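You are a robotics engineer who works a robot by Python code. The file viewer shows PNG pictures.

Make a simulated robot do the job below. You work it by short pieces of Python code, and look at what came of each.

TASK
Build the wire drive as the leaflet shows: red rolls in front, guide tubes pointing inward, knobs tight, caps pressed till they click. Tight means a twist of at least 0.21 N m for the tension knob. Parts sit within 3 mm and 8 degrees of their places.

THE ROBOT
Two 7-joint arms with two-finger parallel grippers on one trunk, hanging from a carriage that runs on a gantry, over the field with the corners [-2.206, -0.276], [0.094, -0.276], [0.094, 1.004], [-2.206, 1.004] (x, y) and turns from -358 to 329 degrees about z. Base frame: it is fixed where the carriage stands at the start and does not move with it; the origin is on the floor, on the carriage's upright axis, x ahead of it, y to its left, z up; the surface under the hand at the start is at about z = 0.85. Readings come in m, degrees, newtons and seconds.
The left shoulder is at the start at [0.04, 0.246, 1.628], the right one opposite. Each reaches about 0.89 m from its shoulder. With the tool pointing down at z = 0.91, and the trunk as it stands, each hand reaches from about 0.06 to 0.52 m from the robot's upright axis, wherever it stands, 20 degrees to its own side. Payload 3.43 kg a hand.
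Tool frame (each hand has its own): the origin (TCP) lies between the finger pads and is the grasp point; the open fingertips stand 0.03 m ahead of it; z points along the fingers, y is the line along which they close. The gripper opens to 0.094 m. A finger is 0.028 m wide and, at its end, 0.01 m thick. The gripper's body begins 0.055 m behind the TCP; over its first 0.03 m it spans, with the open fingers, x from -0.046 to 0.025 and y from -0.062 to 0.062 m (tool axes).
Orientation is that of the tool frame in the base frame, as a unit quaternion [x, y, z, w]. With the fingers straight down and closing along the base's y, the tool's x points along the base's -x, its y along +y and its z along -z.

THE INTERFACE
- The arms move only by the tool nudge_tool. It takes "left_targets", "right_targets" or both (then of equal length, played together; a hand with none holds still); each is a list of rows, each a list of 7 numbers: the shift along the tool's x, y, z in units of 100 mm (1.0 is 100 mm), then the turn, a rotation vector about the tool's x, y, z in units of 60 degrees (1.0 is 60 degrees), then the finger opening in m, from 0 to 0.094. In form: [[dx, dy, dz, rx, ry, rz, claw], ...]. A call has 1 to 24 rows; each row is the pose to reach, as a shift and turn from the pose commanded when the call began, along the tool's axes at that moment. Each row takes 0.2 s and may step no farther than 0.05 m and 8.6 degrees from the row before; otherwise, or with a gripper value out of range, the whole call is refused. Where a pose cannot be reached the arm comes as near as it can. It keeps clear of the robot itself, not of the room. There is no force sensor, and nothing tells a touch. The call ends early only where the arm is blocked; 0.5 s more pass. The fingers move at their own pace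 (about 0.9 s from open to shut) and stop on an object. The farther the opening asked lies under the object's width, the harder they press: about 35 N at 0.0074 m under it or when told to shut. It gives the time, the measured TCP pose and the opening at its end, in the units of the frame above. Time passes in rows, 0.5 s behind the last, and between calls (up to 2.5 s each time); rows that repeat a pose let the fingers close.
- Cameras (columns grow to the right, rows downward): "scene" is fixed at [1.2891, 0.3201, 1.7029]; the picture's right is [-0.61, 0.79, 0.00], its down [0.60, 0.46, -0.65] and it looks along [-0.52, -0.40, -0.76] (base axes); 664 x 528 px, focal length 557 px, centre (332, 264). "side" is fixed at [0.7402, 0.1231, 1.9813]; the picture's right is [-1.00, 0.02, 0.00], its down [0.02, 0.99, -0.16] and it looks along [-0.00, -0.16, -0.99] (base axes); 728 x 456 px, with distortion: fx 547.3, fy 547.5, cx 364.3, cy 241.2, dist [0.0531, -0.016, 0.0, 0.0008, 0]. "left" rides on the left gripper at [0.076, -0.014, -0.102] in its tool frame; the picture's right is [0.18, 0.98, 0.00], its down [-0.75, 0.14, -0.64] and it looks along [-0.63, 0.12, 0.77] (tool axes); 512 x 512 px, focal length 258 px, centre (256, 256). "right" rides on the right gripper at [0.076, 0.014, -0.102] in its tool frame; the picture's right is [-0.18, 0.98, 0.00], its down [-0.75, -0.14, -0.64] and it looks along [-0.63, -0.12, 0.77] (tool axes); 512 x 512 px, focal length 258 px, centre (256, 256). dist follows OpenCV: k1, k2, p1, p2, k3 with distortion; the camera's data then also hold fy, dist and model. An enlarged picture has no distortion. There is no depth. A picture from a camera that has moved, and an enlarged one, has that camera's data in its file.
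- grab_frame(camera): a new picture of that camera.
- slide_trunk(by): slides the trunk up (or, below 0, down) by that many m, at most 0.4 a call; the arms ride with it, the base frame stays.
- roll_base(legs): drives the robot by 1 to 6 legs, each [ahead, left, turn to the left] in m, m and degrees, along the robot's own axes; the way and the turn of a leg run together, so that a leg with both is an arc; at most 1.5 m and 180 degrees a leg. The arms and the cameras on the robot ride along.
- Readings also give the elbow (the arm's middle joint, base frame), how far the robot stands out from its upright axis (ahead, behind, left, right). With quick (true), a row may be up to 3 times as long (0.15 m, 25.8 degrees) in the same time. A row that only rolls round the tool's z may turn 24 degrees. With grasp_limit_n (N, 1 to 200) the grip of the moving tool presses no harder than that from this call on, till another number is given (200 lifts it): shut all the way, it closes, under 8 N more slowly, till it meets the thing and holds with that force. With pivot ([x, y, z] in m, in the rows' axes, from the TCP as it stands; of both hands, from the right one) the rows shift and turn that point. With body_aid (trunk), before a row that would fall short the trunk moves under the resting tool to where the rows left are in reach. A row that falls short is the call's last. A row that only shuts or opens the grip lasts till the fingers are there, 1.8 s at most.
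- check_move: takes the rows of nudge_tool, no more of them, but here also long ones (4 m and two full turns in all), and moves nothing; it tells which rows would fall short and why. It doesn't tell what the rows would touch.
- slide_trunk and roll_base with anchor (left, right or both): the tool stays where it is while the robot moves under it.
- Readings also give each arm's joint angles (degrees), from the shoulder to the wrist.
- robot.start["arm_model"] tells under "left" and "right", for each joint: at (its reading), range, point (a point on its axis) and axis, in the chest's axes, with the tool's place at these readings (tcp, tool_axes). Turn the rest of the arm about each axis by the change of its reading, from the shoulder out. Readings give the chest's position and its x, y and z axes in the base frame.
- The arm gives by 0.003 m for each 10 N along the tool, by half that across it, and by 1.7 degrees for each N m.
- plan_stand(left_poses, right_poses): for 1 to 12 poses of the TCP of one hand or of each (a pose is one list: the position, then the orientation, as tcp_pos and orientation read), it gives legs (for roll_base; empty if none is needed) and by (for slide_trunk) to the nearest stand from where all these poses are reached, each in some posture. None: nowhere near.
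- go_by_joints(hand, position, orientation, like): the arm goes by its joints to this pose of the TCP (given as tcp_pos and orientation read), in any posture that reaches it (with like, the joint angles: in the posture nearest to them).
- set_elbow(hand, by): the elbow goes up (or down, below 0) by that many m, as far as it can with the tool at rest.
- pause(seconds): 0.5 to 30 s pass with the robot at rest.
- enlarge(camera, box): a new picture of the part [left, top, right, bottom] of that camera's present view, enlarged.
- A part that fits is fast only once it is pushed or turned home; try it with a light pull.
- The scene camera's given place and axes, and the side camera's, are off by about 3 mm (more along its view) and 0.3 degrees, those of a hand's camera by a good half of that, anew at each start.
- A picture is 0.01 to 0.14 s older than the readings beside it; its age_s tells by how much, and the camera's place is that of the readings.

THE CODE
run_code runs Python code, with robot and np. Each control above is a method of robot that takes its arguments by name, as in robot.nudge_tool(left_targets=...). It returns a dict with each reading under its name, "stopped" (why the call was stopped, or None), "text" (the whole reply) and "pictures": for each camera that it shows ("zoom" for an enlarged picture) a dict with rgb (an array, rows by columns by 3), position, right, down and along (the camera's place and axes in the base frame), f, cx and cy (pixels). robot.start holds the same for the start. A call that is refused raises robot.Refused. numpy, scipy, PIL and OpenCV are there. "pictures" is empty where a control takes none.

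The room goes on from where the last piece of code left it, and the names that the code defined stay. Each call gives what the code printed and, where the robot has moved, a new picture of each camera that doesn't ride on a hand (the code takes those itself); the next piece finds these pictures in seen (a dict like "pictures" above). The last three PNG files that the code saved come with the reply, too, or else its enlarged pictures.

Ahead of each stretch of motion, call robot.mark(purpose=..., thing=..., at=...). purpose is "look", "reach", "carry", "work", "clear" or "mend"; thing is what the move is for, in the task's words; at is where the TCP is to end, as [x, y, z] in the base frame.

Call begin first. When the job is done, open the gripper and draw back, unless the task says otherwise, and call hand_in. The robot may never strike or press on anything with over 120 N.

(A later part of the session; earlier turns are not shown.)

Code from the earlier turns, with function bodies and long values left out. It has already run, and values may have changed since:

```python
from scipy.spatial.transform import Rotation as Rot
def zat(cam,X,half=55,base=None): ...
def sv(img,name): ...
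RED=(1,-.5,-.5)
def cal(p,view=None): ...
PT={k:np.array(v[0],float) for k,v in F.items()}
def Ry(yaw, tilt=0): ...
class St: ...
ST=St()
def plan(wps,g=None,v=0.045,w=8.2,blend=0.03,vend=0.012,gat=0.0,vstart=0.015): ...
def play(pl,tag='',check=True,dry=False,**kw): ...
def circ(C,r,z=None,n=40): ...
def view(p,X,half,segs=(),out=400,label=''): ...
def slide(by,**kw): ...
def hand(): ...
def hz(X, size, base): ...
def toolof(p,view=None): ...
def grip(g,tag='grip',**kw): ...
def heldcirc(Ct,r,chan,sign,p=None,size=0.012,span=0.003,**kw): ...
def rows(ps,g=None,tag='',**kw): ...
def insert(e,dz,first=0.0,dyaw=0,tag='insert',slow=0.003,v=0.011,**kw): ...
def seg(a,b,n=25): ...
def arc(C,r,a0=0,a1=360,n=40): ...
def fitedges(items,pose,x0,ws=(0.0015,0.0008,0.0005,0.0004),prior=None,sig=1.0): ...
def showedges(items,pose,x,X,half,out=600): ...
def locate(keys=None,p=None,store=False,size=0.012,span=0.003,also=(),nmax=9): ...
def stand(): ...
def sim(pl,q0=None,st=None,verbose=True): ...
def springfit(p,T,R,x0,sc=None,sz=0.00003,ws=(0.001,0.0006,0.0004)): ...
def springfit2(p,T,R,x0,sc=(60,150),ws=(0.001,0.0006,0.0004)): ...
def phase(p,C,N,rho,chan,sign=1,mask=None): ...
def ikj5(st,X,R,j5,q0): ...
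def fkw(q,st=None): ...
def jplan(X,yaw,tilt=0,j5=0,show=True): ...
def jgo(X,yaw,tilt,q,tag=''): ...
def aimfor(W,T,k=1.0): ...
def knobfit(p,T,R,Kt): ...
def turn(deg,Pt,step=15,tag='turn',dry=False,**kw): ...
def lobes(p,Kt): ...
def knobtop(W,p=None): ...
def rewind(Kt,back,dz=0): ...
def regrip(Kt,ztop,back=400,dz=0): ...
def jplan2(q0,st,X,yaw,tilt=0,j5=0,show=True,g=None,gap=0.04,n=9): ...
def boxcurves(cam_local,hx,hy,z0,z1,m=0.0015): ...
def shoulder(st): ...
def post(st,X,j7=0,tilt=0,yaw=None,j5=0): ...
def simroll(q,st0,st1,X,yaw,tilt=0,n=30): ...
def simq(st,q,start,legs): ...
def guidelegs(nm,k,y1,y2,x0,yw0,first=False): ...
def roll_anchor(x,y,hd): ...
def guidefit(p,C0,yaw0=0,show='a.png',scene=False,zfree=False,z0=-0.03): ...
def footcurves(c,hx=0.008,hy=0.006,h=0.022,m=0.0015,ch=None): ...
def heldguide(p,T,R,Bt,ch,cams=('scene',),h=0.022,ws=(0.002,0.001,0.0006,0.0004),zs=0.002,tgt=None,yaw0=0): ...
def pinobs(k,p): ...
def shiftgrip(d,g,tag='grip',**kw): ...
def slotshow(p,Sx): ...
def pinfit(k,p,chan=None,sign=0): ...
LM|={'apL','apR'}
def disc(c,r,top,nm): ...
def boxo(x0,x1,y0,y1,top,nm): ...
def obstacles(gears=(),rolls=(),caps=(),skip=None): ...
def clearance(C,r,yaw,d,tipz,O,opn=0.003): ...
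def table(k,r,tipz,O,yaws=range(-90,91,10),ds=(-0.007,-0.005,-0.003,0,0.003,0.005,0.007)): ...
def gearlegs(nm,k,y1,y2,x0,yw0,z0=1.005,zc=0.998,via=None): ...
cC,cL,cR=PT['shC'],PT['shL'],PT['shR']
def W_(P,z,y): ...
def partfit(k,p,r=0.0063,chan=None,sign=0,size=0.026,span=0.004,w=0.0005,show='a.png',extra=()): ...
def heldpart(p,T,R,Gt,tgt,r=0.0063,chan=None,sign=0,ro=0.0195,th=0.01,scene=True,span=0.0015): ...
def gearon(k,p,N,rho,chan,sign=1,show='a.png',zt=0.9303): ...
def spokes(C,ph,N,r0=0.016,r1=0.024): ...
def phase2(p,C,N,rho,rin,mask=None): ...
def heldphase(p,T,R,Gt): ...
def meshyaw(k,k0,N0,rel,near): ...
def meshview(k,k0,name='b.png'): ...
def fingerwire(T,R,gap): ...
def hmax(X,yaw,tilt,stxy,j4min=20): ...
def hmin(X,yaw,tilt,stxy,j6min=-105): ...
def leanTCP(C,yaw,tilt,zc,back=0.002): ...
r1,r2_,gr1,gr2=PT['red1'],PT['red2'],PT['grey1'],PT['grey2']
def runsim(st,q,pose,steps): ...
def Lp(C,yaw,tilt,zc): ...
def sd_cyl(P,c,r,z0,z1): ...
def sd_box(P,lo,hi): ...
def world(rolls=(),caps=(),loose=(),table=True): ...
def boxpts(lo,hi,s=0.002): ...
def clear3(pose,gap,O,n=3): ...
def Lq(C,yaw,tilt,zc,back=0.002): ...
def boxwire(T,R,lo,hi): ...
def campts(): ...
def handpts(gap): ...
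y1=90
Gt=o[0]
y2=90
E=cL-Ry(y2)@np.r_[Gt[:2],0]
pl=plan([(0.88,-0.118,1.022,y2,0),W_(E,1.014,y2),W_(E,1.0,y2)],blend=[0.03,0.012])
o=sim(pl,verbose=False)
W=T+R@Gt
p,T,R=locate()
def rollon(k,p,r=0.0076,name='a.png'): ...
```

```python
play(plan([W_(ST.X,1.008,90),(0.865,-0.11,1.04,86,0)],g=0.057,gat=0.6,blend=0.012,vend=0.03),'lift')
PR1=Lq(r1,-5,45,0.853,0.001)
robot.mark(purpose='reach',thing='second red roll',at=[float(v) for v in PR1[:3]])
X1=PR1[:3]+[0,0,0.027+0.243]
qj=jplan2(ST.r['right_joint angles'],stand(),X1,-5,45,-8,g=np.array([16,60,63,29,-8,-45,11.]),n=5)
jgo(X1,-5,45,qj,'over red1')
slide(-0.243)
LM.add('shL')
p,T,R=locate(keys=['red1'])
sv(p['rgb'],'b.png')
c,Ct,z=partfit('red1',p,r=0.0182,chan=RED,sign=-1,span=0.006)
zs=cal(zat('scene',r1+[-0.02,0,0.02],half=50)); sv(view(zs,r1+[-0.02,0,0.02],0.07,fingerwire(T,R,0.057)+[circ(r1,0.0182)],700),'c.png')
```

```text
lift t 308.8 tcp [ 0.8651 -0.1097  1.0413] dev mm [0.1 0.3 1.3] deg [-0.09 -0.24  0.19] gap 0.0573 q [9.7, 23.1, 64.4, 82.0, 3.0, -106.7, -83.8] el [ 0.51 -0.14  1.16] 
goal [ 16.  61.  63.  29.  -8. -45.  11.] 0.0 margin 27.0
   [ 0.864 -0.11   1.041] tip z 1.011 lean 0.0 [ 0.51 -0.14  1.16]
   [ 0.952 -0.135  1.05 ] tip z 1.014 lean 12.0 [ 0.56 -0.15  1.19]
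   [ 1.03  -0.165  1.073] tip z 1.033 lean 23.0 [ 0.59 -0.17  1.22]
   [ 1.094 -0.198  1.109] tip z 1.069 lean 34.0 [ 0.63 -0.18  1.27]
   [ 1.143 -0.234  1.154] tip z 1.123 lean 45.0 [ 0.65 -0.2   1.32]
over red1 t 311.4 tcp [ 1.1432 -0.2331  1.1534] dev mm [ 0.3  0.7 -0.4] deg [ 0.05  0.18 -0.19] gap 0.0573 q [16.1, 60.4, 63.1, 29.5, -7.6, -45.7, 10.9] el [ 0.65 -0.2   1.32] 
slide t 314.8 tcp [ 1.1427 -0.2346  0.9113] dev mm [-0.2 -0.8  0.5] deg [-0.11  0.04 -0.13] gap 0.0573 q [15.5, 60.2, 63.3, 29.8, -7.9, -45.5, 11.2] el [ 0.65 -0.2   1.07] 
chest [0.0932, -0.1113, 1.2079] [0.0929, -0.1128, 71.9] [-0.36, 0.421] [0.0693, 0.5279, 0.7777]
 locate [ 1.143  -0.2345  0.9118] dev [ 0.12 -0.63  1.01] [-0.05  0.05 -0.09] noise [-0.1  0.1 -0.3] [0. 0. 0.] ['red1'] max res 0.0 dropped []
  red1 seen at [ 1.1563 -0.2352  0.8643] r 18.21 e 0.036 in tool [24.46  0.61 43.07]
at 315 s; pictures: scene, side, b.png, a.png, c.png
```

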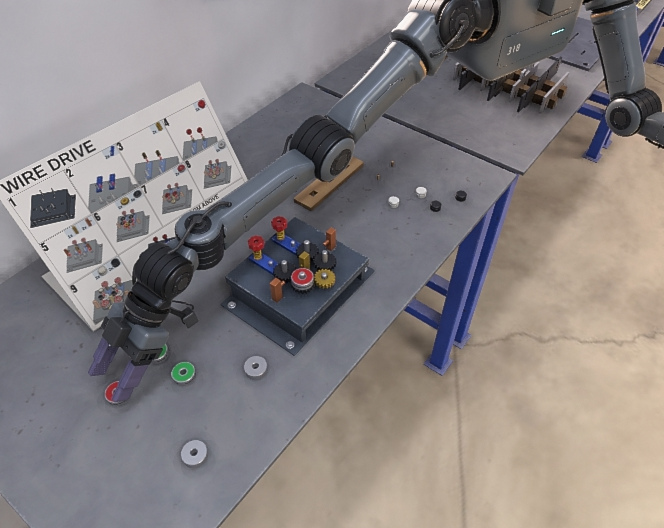

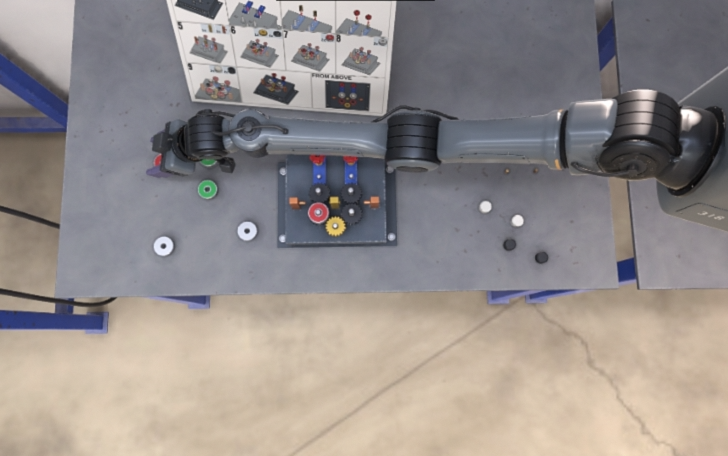

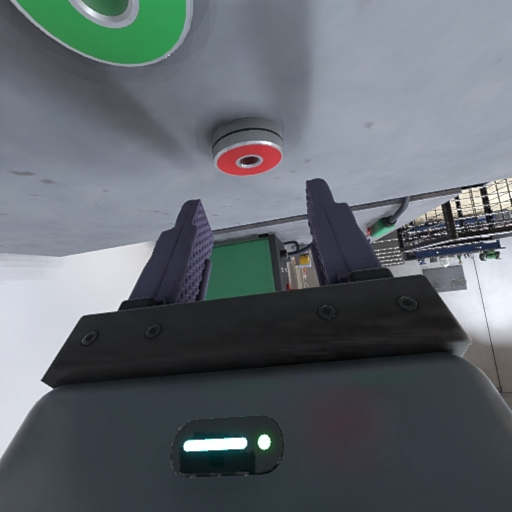

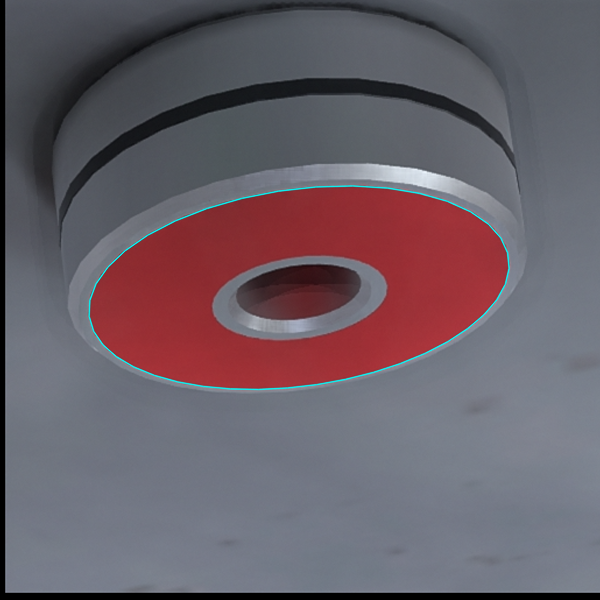

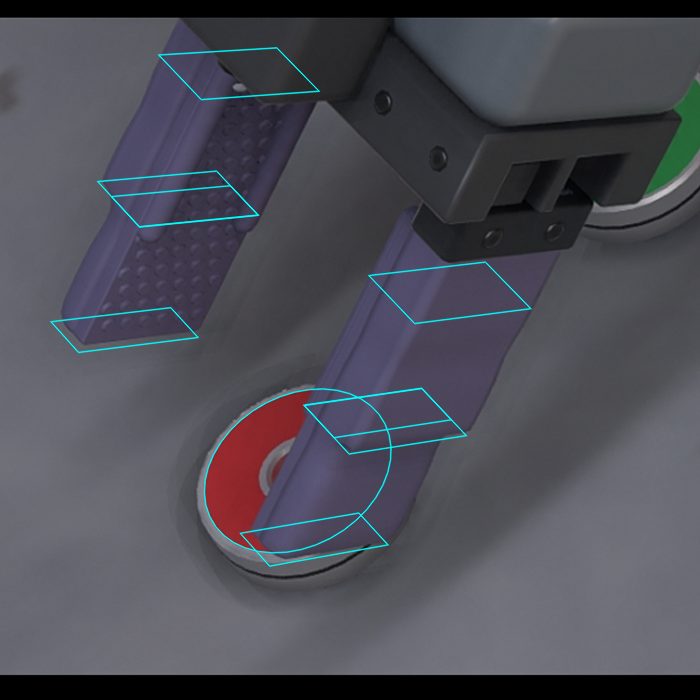

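```python
play(plan([(PR1[0]+0.0002,PR1[1]+0.0005,PR1[2]-0.0006,-5,45)]),'at red1')
p,T,R=locate(keys=['red1'])
c,Ct,z=partfit('red1',p,r=0.0182,chan=RED,sign=-1,span=0.006); Gt=R.T@(r1-T); print(Gt*1000, T+R@[0.0135,0,0.03])
zs=cal(zat('scene',r1+[-0.01,0,0.01],half=34)); sv(view(zs,r1+[-0.01,0,0.01],0.045,fingerwire(T,R,0.057)+[circ(r1,0.0182)],700),'c.png'); sv(p['rgb'],'b.png')
```

```text
at red1 t 315.7 tcp [ 1.1429 -0.2339  0.8841] dev mm [-0.2 -0.6  0.9] deg [-0.11  0.04 -0.13] gap 0.0573 q [18.6, 61.9, 60.5, 21.4, -6.6, -39.3, 10.0] el [ 0.66 -0.19  1.08] 
 locate [ 1.1442 -0.234   0.8847] dev [ 1.1  -0.68  1.5 ] [-0.06  0.07 -0.03] noise [-0.3 -0.9 -0.5] [-0.    0.   -0.01] ['red1'] max res 0.0 dropped []
  red1 seen at [ 1.1575 -0.2344  0.8643] r 18.24 e 0.048 in tool [ 5.46 -0.09 23.98]
[ 6.3255  0.0985 22.4177] [ 1.1558 -0.2351  0.8539]
at 316 s; pictures: scene, side, a.png, c.png, b.png
```

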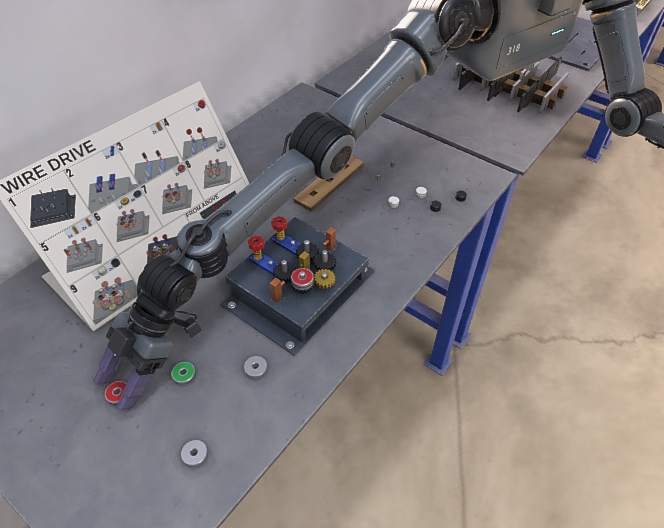

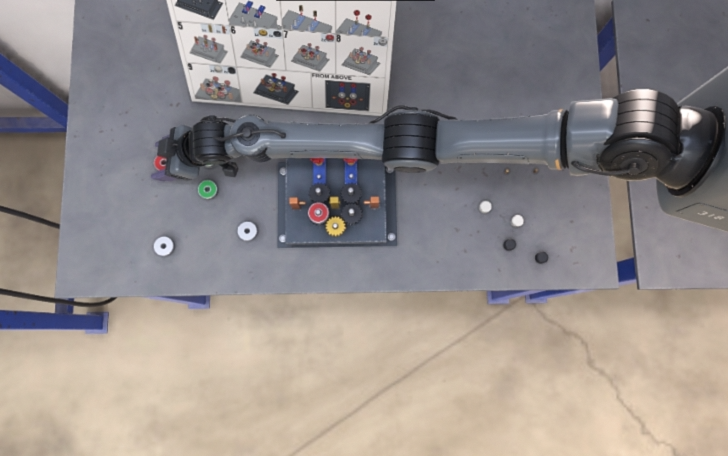

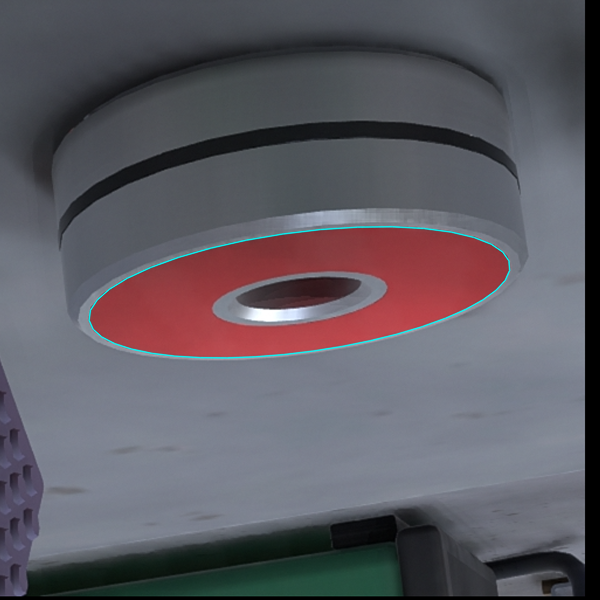

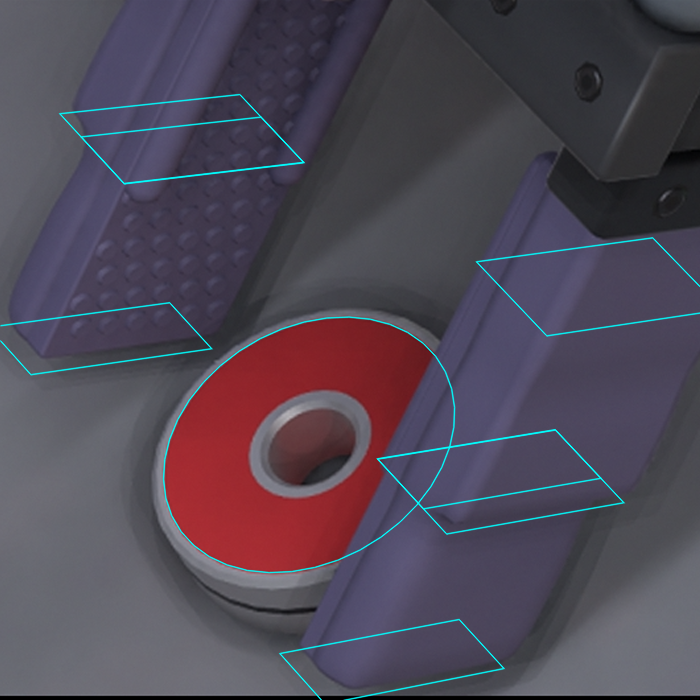

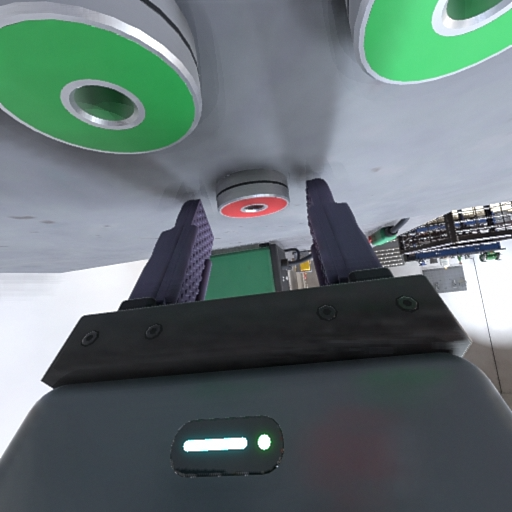

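```python
shiftgrip([0.0005,0,-0.0013],0.033)
LM.discard('red1')
p=hand(); T,R=toolof(p)
def rollcurves(cam_local,red=True,top=True):
    az=np.degrees(np.arctan2(cam_local[1],cam_local[0])); cs=[]
    if red: cs+=[(arc([0,0,0],0.01817,0,360,70),RED),(arc([0,0,0],0.00765,0,360,40),RED)]
    else: cs+=[(arc([0,0,0],0.0063,0,360,40),None),(arc([0,0,0],0.0191,0,360,70),None)]
    return cs
def rollfit(p,T,R,W0,cams=('scene',),red=True,ws=(0.003,0.0015,0.0008,0.0005),name='a.png',prior=(.01,.01,.01,.03,.03)):
    zz=[cal(hz(W0,0.028,p),p.get('view'))]+[cal(zat(c,W0,half=24)) for c in cams]
    items=[(c,rollcurves(c['position']-W0,red)) for c in zz]
    pose=lambda x:(W0+x[:3],Rot.from_rotvec([x[3],x[4],0]).as_matrix())
    x,e=fitedges(items,pose,np.zeros(5),ws=ws,prior=list(prior)); W,Rr=pose(x)
    sv(showedges(items,pose,x,W-[0,0,0.005],0.03,520),name)
    print(' roll top',W,'tilt',np.degrees(x[3:]).round(2),'e',round(e,3),'in tool',(R.T@(W-T)*1000).round(2)); return W,Rr
W,Rr=rollfit(p,T,R,r1.copy())
```

```text
grip t 316.9 tcp [ 1.1447 -0.234   0.884 ] dev mm [ 1.1 -0.7  2.1] deg [-0.06  0.04 -0.24] gap 0.039 q [19.5, 62.6, 60.0, 19.7, -6.4, -38.4, 9.6] el [ 0.66 -0.19  1.09] 
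 roll top [ 1.1555 -0.235   0.8648] tilt [-0.04  0.06] e 0.023 in tool [ 4.99  0.05 21.65]
at 317 s; pictures: scene, side, a.png
```

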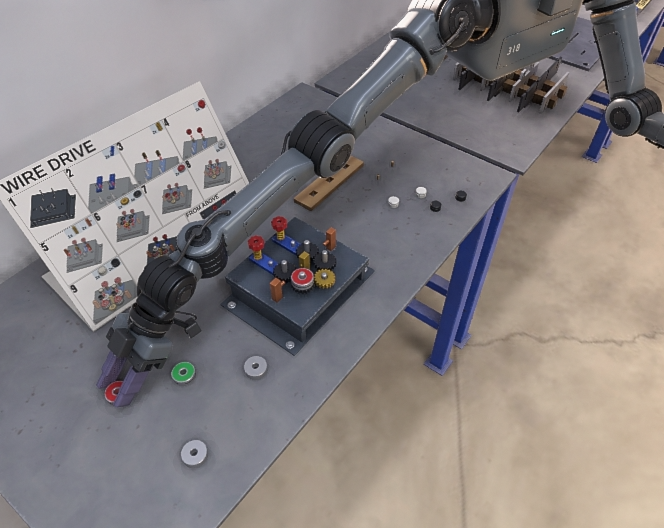

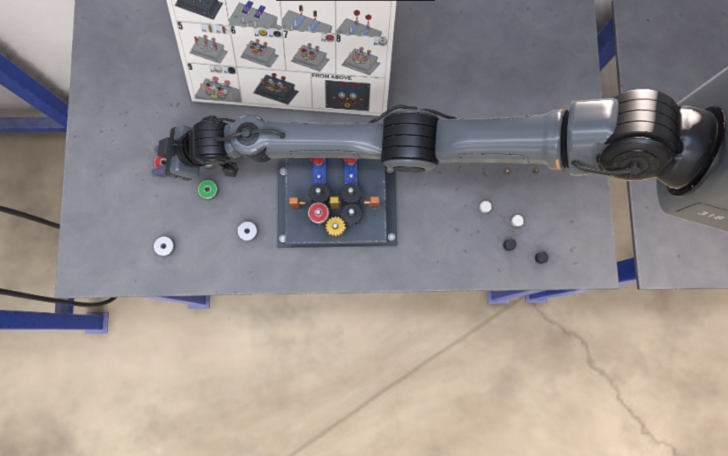

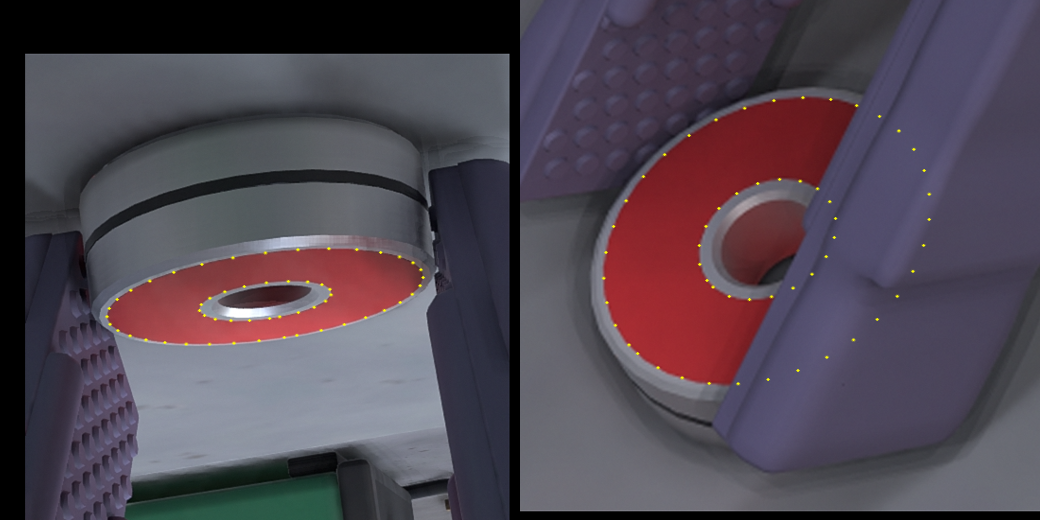

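```python
Gt=R.T@(W-T)
robot.mark(purpose='carry',thing='second red roll',at=[float(v) for v in np.r_[cR[:2],0.9463]-Ry(0,45)@Gt])
slide(0.20)
p=hand(); T,R=toolof(p); W,Rr=rollfit(p,T,R,T+R@Gt,cams=(),ws=(0.002,0.001,0.0005),name='b.png')
assert np.linalg.norm(R.T@(W-T)-Gt)<0.003 and Rr[2,2]>np.cos(np.radians(4))
def Hp(C,ztop,yaw,tilt,Gt): return tuple(np.r_[C[:2],ztop]-Ry(yaw,tilt)@Gt)+(yaw,tilt)
pl=plan([Hp([0.88,-0.135],1.01,-1,45,Gt),Hp(cR,0.996,0,45,Gt),Hp(cR,0.979,0,45,Gt)],blend=[0.04,0.014])
o=sim(pl,verbose=False); print(len(pl),o[-1][0].round(0),min(a[2] for a in o),any(a[4] for a in o),o[-1][3])
O=world(['shL']); print(min(clear3(a[0],0.04,O,1)[0] for a in pl), min(min(f(np.array([a[0][:3]+Ry(*a[0][3:])@Gt+[dx,dy,-0.014] for dx,dy in((0,0),(.02,0),(-.02,0),(0,.02),(0,-.02))])).min() for f in O.values()) for a in pl))
assert not any(a[4] for a in o) and min(a[2] for a in o)>5
play(pl,'over shR')
LM.discard('shR')
p=hand(); T,R=toolof(p); sv(p['rgb'],'c.png')
W,Rr=rollfit(p,T,R,T+R@Gt)
```

```text
slide t 319.8 tcp [ 1.1423 -0.2342  1.0817] dev mm [-1.3 -0.9 -0.2] deg [-0.06  0.04 -0.24] gap 0.039 q [18.1, 61.8, 60.6, 21.7, -6.9, -39.4, 10.4] el [ 0.65 -0.19  1.28] 
chest [0.0945, -0.1131, 1.4059] [0.0928, -0.1128, 71.9] [-0.56, 0.221] [0.0681, 0.5285, 0.9763]
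 roll top [ 1.1543 -0.2349  1.063 ] tilt [0.05 0.03] e 0.013 in tool [ 4.71 -0.01 22.15]
12 [-29.  -0.  41. 122.  20. -62.  20.] 20.162512073778757 False [ 0.3121 -0.2946  1.0986]
(np.float64(14.7), 'finger', 'apR') 0.011199999999999932
over shR t 322.7 tcp [ 0.7485 -0.1077  0.9975] dev mm [-0.7 -3.  -0.3] deg [-0.12 -0.03 -0.3 ] gap 0.039 q [-31.1, 0.9, 39.8, 122.6, 19.7, -61.8, 22.8] el [ 0.32 -0.31  1.1 ] 
 roll top [ 0.7605 -0.1074  0.9797] tilt [-0.28 -0.15] e 0.03 in tool [ 4.08 -0.13 23.19]
at 323 s; pictures: scene, side, b.png, c.png, a.png
```

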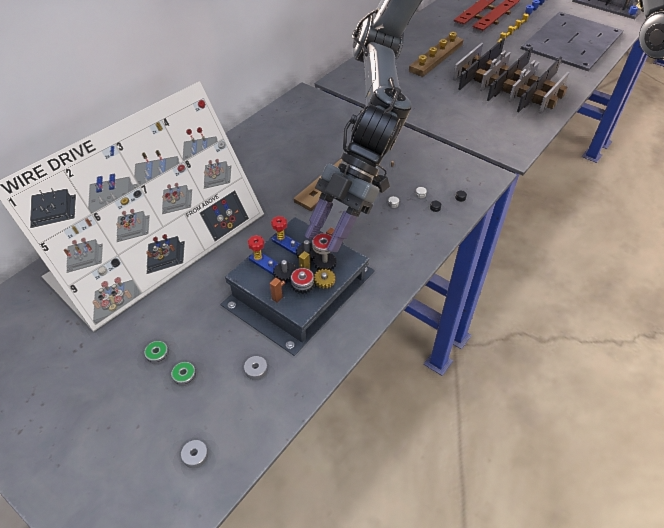

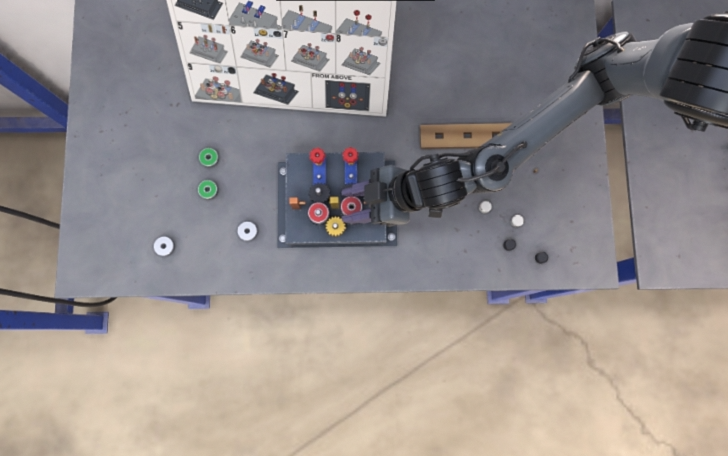

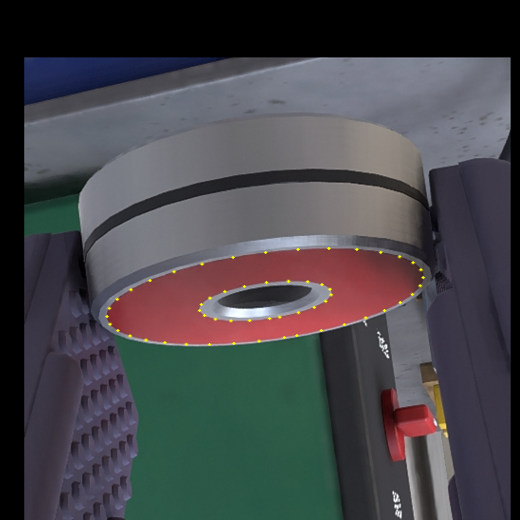

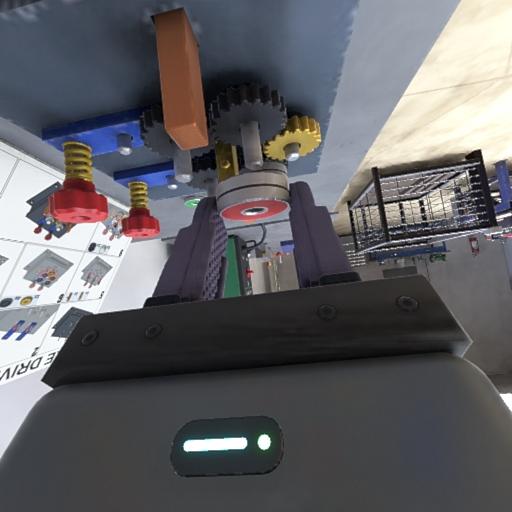

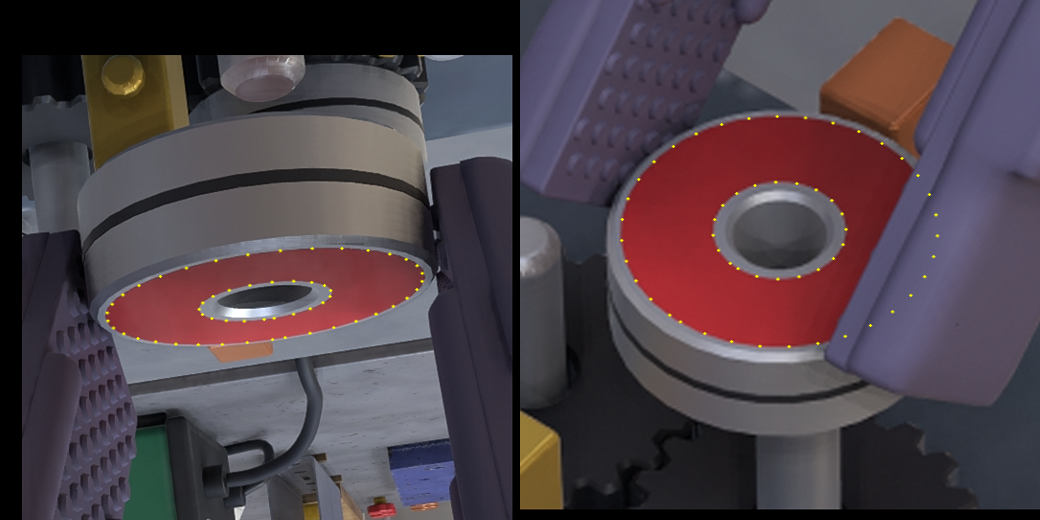

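```python
def rollfix(W0,red=True,ws=(0.0015,0.0008,0.0005),name='a.png',tgt=None,cams=('side','scene')):
    zz=[cal(zat(c,W0,half=26)) for c in cams]
    items=[(c,rollcurves(c['position']-W0,red)) for c in zz]
    pose=lambda x:(W0+x[:3],Rot.from_rotvec([x[3],x[4],0]).as_matrix())
    x,e=fitedges(items,pose,np.zeros(5),ws=ws,prior=[.01,.01,.01,.01,.01]); W,Rr=pose(x)
    sv(showedges(items,pose,x,W-[0,0,0.005],0.034,520),name)
    print(' roll top',W,'tilt',np.degrees(x[3:]).round(2),'e',round(e,3),'' if tgt is None else 'off %s'%((W-tgt)[:2]*1000).round(2),'dev',((W-ST.X-ST.R@Gt)*1000).round(2)); return W,Rr
W,Rr=rollfix(W,tgt=cR)
Gt=np.array([0.0047,0,0.0222])
for zt in(0.946,0.948): print(clear3(np.array(Hp(cR,zt,0,45,Gt)),0.0455,world(['shL']),5))
```

```text
roll top [ 0.7603 -0.1076  0.9793] tilt [-0.36  0.2 ] e 0.033 off [-0.73 -2.89] dev [-0.73 -2.89  0.3 ]
[(np.float64(3.7), 'finger', 'gearapR'), (np.float64(3.8), 'finger', 'gearshR'), (np.float64(4.0), 'finger', 'apR'), (np.float64(4.7), 'finger', 'guideC'), (np.float64(8.5), 'finger', 'guideR')]
[(np.float64(4.0), 'finger', 'apR'), (np.float64(4.7), 'finger', 'guideC'), (np.float64(5.7), 'finger', 'gearapR'), (np.float64(5.8), 'finger', 'gearshR'), (np.float64(9.9), 'finger', 'guideR')]
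at 323 s; pictures: a.png
```

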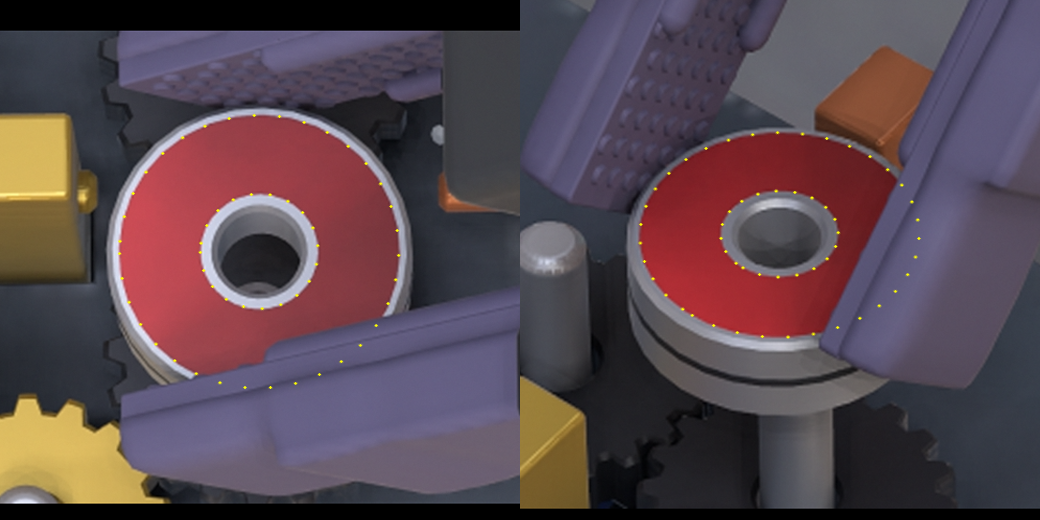

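```python
rows([(0.0004,0.0019,-0.004),(0.0004,0.0019,-0.0085)],tag='near')
W,Rr=rollfix(W+[0.0005,0.0025,-0.0085],tgt=cR)
```

```text
near t 323.5 tcp [ 0.7511 -0.105   0.989 ] dev mm [ 1.5 -2.2 -0.3] deg [-0.12 -0.03 -0.3 ] gap 0.039 q [-30.7, 1.1, 38.9, 121.2, 20.6, -60.8, 22.6] el [ 0.32 -0.3   1.1 ] 
 roll top [ 0.7615 -0.1048  0.9715] tilt [-0.36  0.14] e 0.039 off [ 0.44 -0.11] dev [-0.55 -1.96  1.13]
at 323 s; pictures: scene, side, a.png
```

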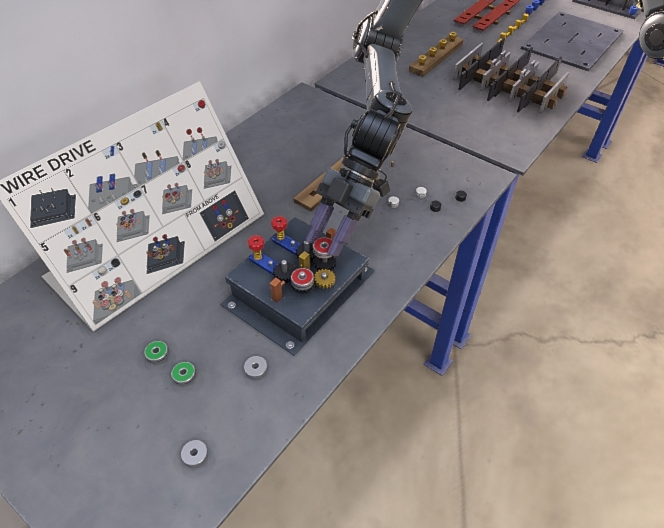

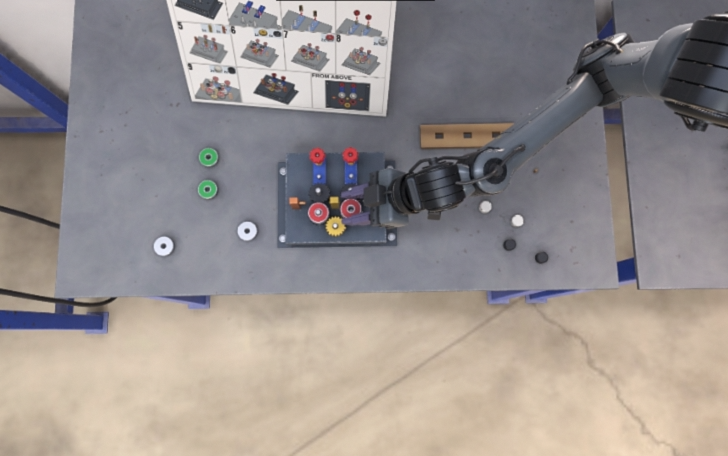

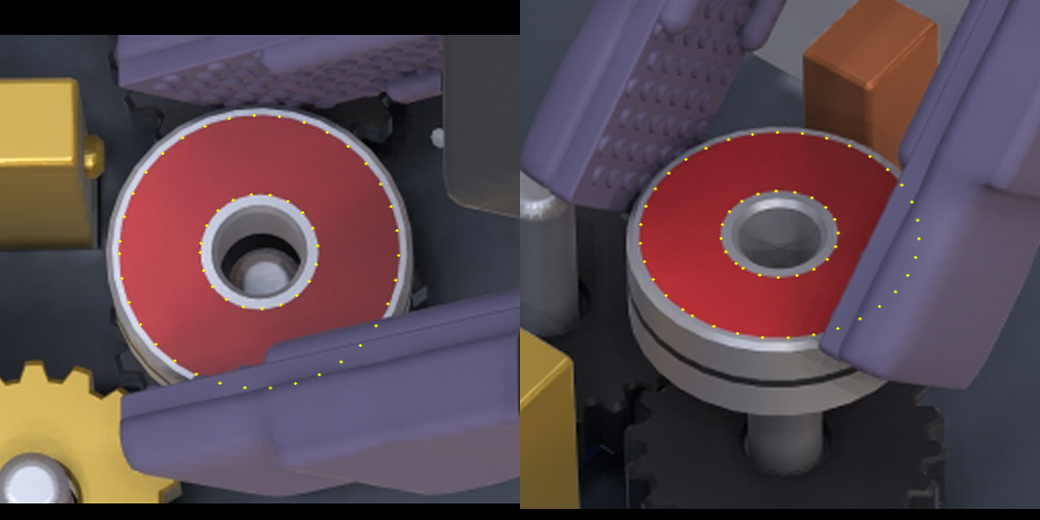

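```python
insert([-0.0004,0],0.025,first=0.004,slow=0.004,v=0.008)
W,Rr=rollfix(np.r_[cR[:2],W[2]-0.025],tgt=cR)
assert W[2]<0.9485
robot.mark(purpose='clear',thing='second red roll',at=[float(ST.X[0]),float(ST.X[1]),1.01])
grip(0.046)
W,Rr=rollfix(np.r_[cR[:2],0.9445],tgt=cR,name='b.png')
```

```text
insert t 324.9 tcp [ 0.7494 -0.104   0.9637] dev mm [ 0.2 -1.2 -0.6] deg [-0.12 -0.03 -0.3 ] gap 0.039 q [-30.3, 0.7, 37.6, 117.5, 21.4, -57.0, 22.7] el [ 0.32 -0.3   1.1 ] 
 roll top [ 0.761  -0.1041  0.9462] tilt [-0.46  0.18] e 0.036 off [0.02 0.55] dev [-0.58 -1.3   0.88]
grip t 325.8 tcp [ 0.7487 -0.1027  0.9655] dev mm [-0.5  0.1  1.2] deg [-0.13 -0.03  0.32] gap 0.0464 q [-30.3, 0.7, 37.8, 117.7, 20.6, -57.0, 22.9] el [ 0.32 -0.3   1.1 ] 
 roll top [ 0.7609 -0.1043  0.9443] tilt [-0.3   0.24] e 0.04 off [-0.09  0.4 ] dev [-0.68 -1.46 -1.  ]
at 326 s; pictures: scene, side, a.png, b.png
```

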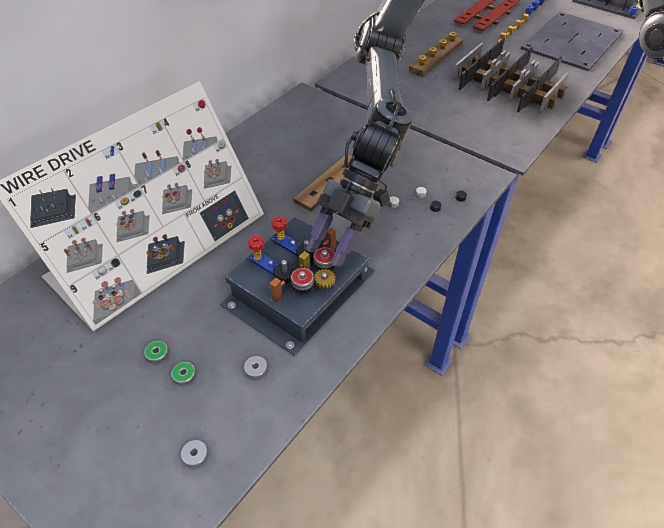

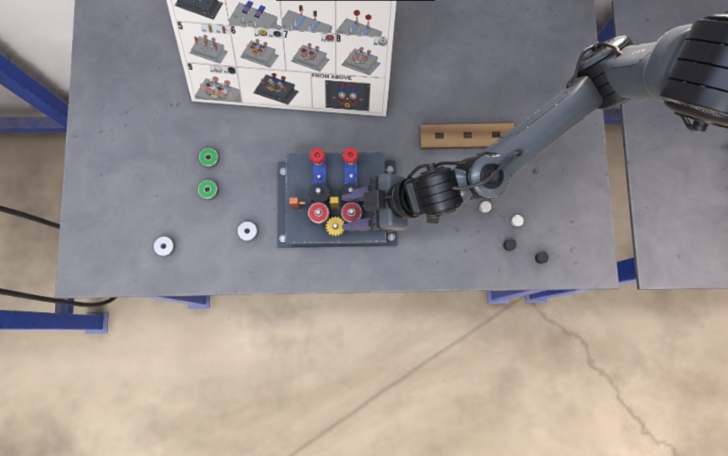

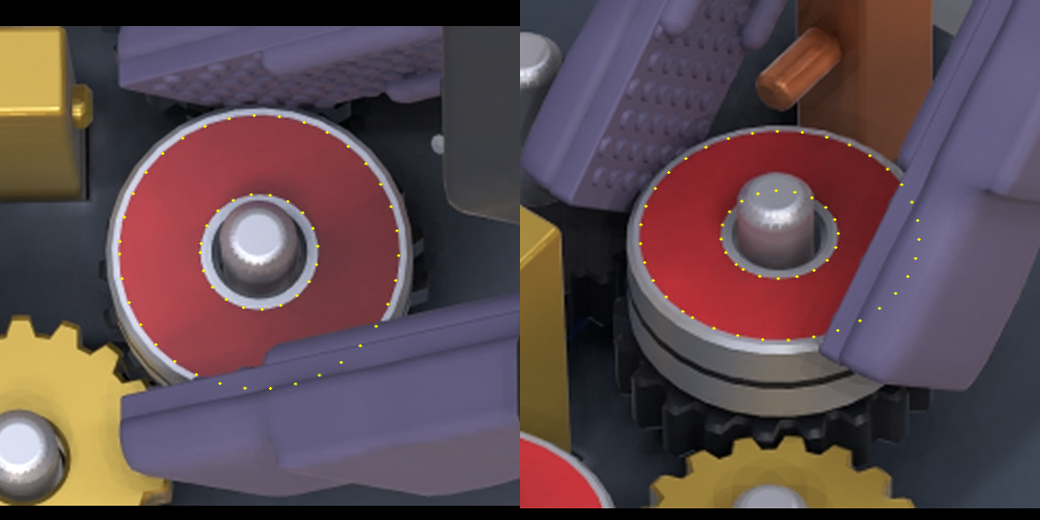

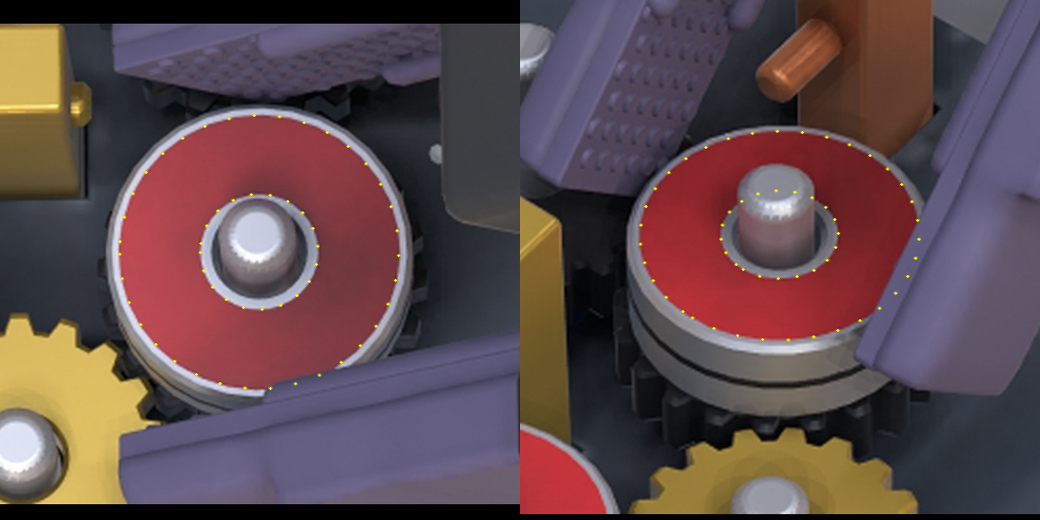

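```python
PG1=Lq(gr1,6,45,0.853,0.001)
robot.mark(purpose='reach',thing='grey roll',at=[float(v) for v in PG1[:3]])
pl=plan([(ST.X[0],ST.X[1]-0.001,1.022,0,45),(0.90,-0.09,1.05,2,45),(PG1[0],PG1[1],PG1[2]+0.027+0.185,6,45)],g=0.057,gat=0.35,blend=[0.018,0.04])
o=sim(pl,verbose=False); print(len(pl),o[-1][0].round(0),min(a[2] for a in o),any(a[4] for a in o),o[-1][3])
O=world(['shL','shR']); print([clear3(a[0],a[1],O,1)[0] for a in pl[:6]])
assert not any(a[4] for a in o) and min(a[2] for a in o)>5
play(pl,'over grey1')
slide(-0.185)
LM.add('shR')
p=hand(); T,R=toolof(p)
W,Rr=rollfit(p,T,R,gr1.copy(),red=False,cams=(),prior=(.01,.01,.01,.001,.001))
print((W-gr1)*1000,'true tcp',T+gr1-W,'dev',(T+gr1-W-ST.X)*1000)
```

```text
12 [ 31.  54.  41.  31.  -8. -45.  15.] 19.832248899237754 False [ 0.6466 -0.1315  1.2618]
[(np.float64(6.1), 'finger', 'apR'), (np.float64(36.5), 'finger', 'guideC'), (np.float64(44.6), 'finger', 'guideC'), (np.float64(51.0), 'finger', 'guideL'), (np.float64(61.6), 'finger', 'guideL'), (np.float64(90.6), 'finger', 'guideL')]
over grey1 t 328.7 tcp [ 1.1361 -0.0589  1.098 ] dev mm [ 0.2 -0.4  2.2] deg [ 0.12 -0.11  0.01] gap 0.0573 q [30.7, 53.0, 43.1, 32.6, -6.7, -45.6, 12.7] el [ 0.64 -0.13  1.26] 
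slide t 331.5 tcp [ 1.1371 -0.0591  0.9133] dev mm [ 1.2 -0.6  2.5] deg [-0.03 -0.12  0.07] gap 0.0573 q [30.3, 53.5, 41.8, 31.8, -7.7, -44.7, 14.7] el [ 0.65 -0.13  1.08] 
chest [0.0937, -0.1126, 1.2246] [0.0929, -0.1127, 71.9] [-0.375, 0.406] [0.0702, 0.5278, 0.7932]
 roll top [ 1.1466 -0.057   0.866 ] tilt [-0.02 -1.16] e 0.064 in tool [27.92  1.01 40.5 ]
[-1.9094  0.1511  1.5283] true tcp [ 1.1395 -0.0592  0.9128] dev [ 3.6118 -0.7679  2.0241]
at 331 s; pictures: scene, side, a.png
```

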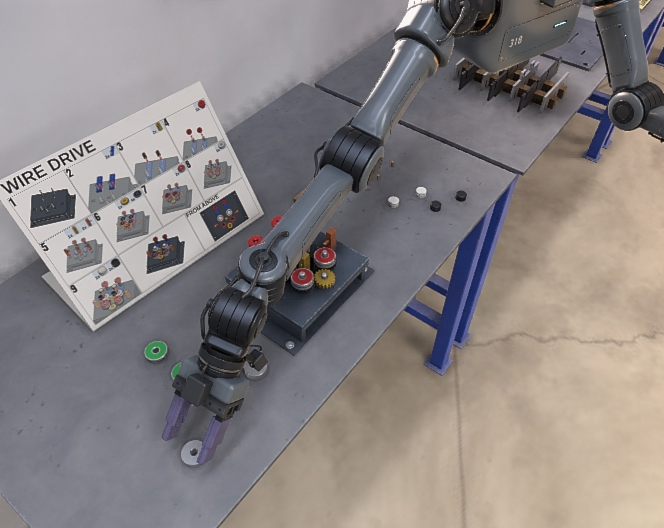

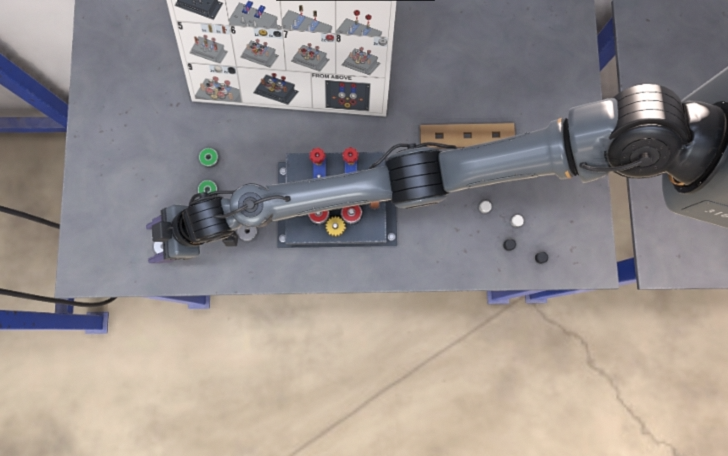

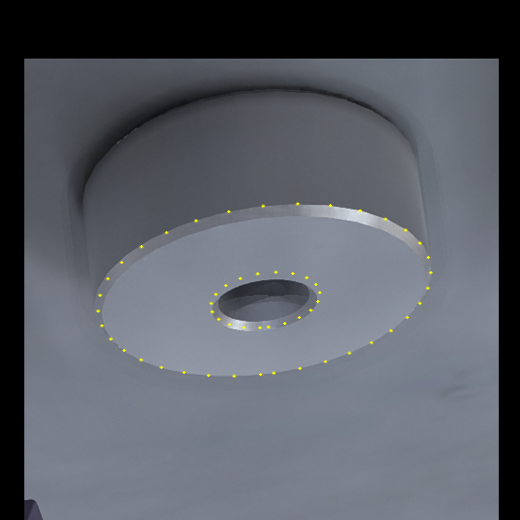

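```python
def rollcurves(cam_local,red=True,top=True):
    az=np.degrees(np.arctan2(cam_local[1],cam_local[0])); el=np.degrees(np.arcsin(cam_local[2]/np.linalg.norm(cam_local)))
    if red: return [(arc([0,0,0],0.01817,0,360,70),RED),(arc([0,0,0],0.00765,0,360,40),RED)]
    if el>70: return [(arc([0,0,0],0.0063,0,360,40),None),(arc([0,0,0],0.0191,0,360,70),None)]
    cs=[(arc([0,0,0],0.0063,az-75,az+75,20) if el<45 else arc([0,0,0],0.0063,0,360,40),None),(arc([0,0,0],0.0191,az+115,az+245,30),None),(arc([0,0,-0.0009],0.020,az-70,az+70,30),None)]
    D=np.hypot(*cam_local[:2]); h=np.degrees(np.arccos(0.02/D))
    for s in(1,-1): v=0.02*np.array([np.cos(np.radians(az+s*h)),np.sin(np.radians(az+s*h)),0]); cs.append((seg(v+[0,0,-0.002],v+[0,0,-0.012],14),None))
    return cs
play(plan([(PG1[0]-0.0004,PG1[1]+0.0005,PG1[2]-0.0016,6,45)]),'at grey1')
p=hand(); T,R=toolof(p)
W,Rr=rollfit(p,T,R,gr1.copy(),red=False,cams=(),prior=(.01,.01,.01,.0005,.0005),ws=(0.002,0.001,0.0005,0.0004))
Tt=T+gr1-W; print('true tcp',Tt,'dev',(Tt-ST.X)*1000,'corner',Tt+R@[0.0135,0,0.03],gr1)
zs=cal(zat('scene',gr1+[-0.01,0,0.01],half=34)); sv(view(zs,gr1+[-0.01,0,0.01],0.045,fingerwire(Tt,R,0.057)+[circ(gr1,0.0191)],700),'c.png')
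```

```text
at grey1 t 332.3 tcp [ 1.1355 -0.0585  0.8849] dev mm [-0.  -0.5  2.7] deg [-0.03 -0.12  0.07] gap 0.0573 q [32.6, 53.6, 40.5, 25.4, -5.9, -39.5, 12.7] el [ 0.65 -0.13  1.08] 
 roll top [ 1.1498 -0.0561  0.8637] tilt [0.01 0.14] e 0.014 in tool [ 3.89  0.01 25.61]
true tcp [ 1.1332 -0.0588  0.8853] dev [-2.3249 -0.8227  3.1124] corner [ 1.1449 -0.0575  0.8545] [ 1.1485 -0.0572  0.8645]
at 332 s; pictures: scene, side, a.png, c.png
```

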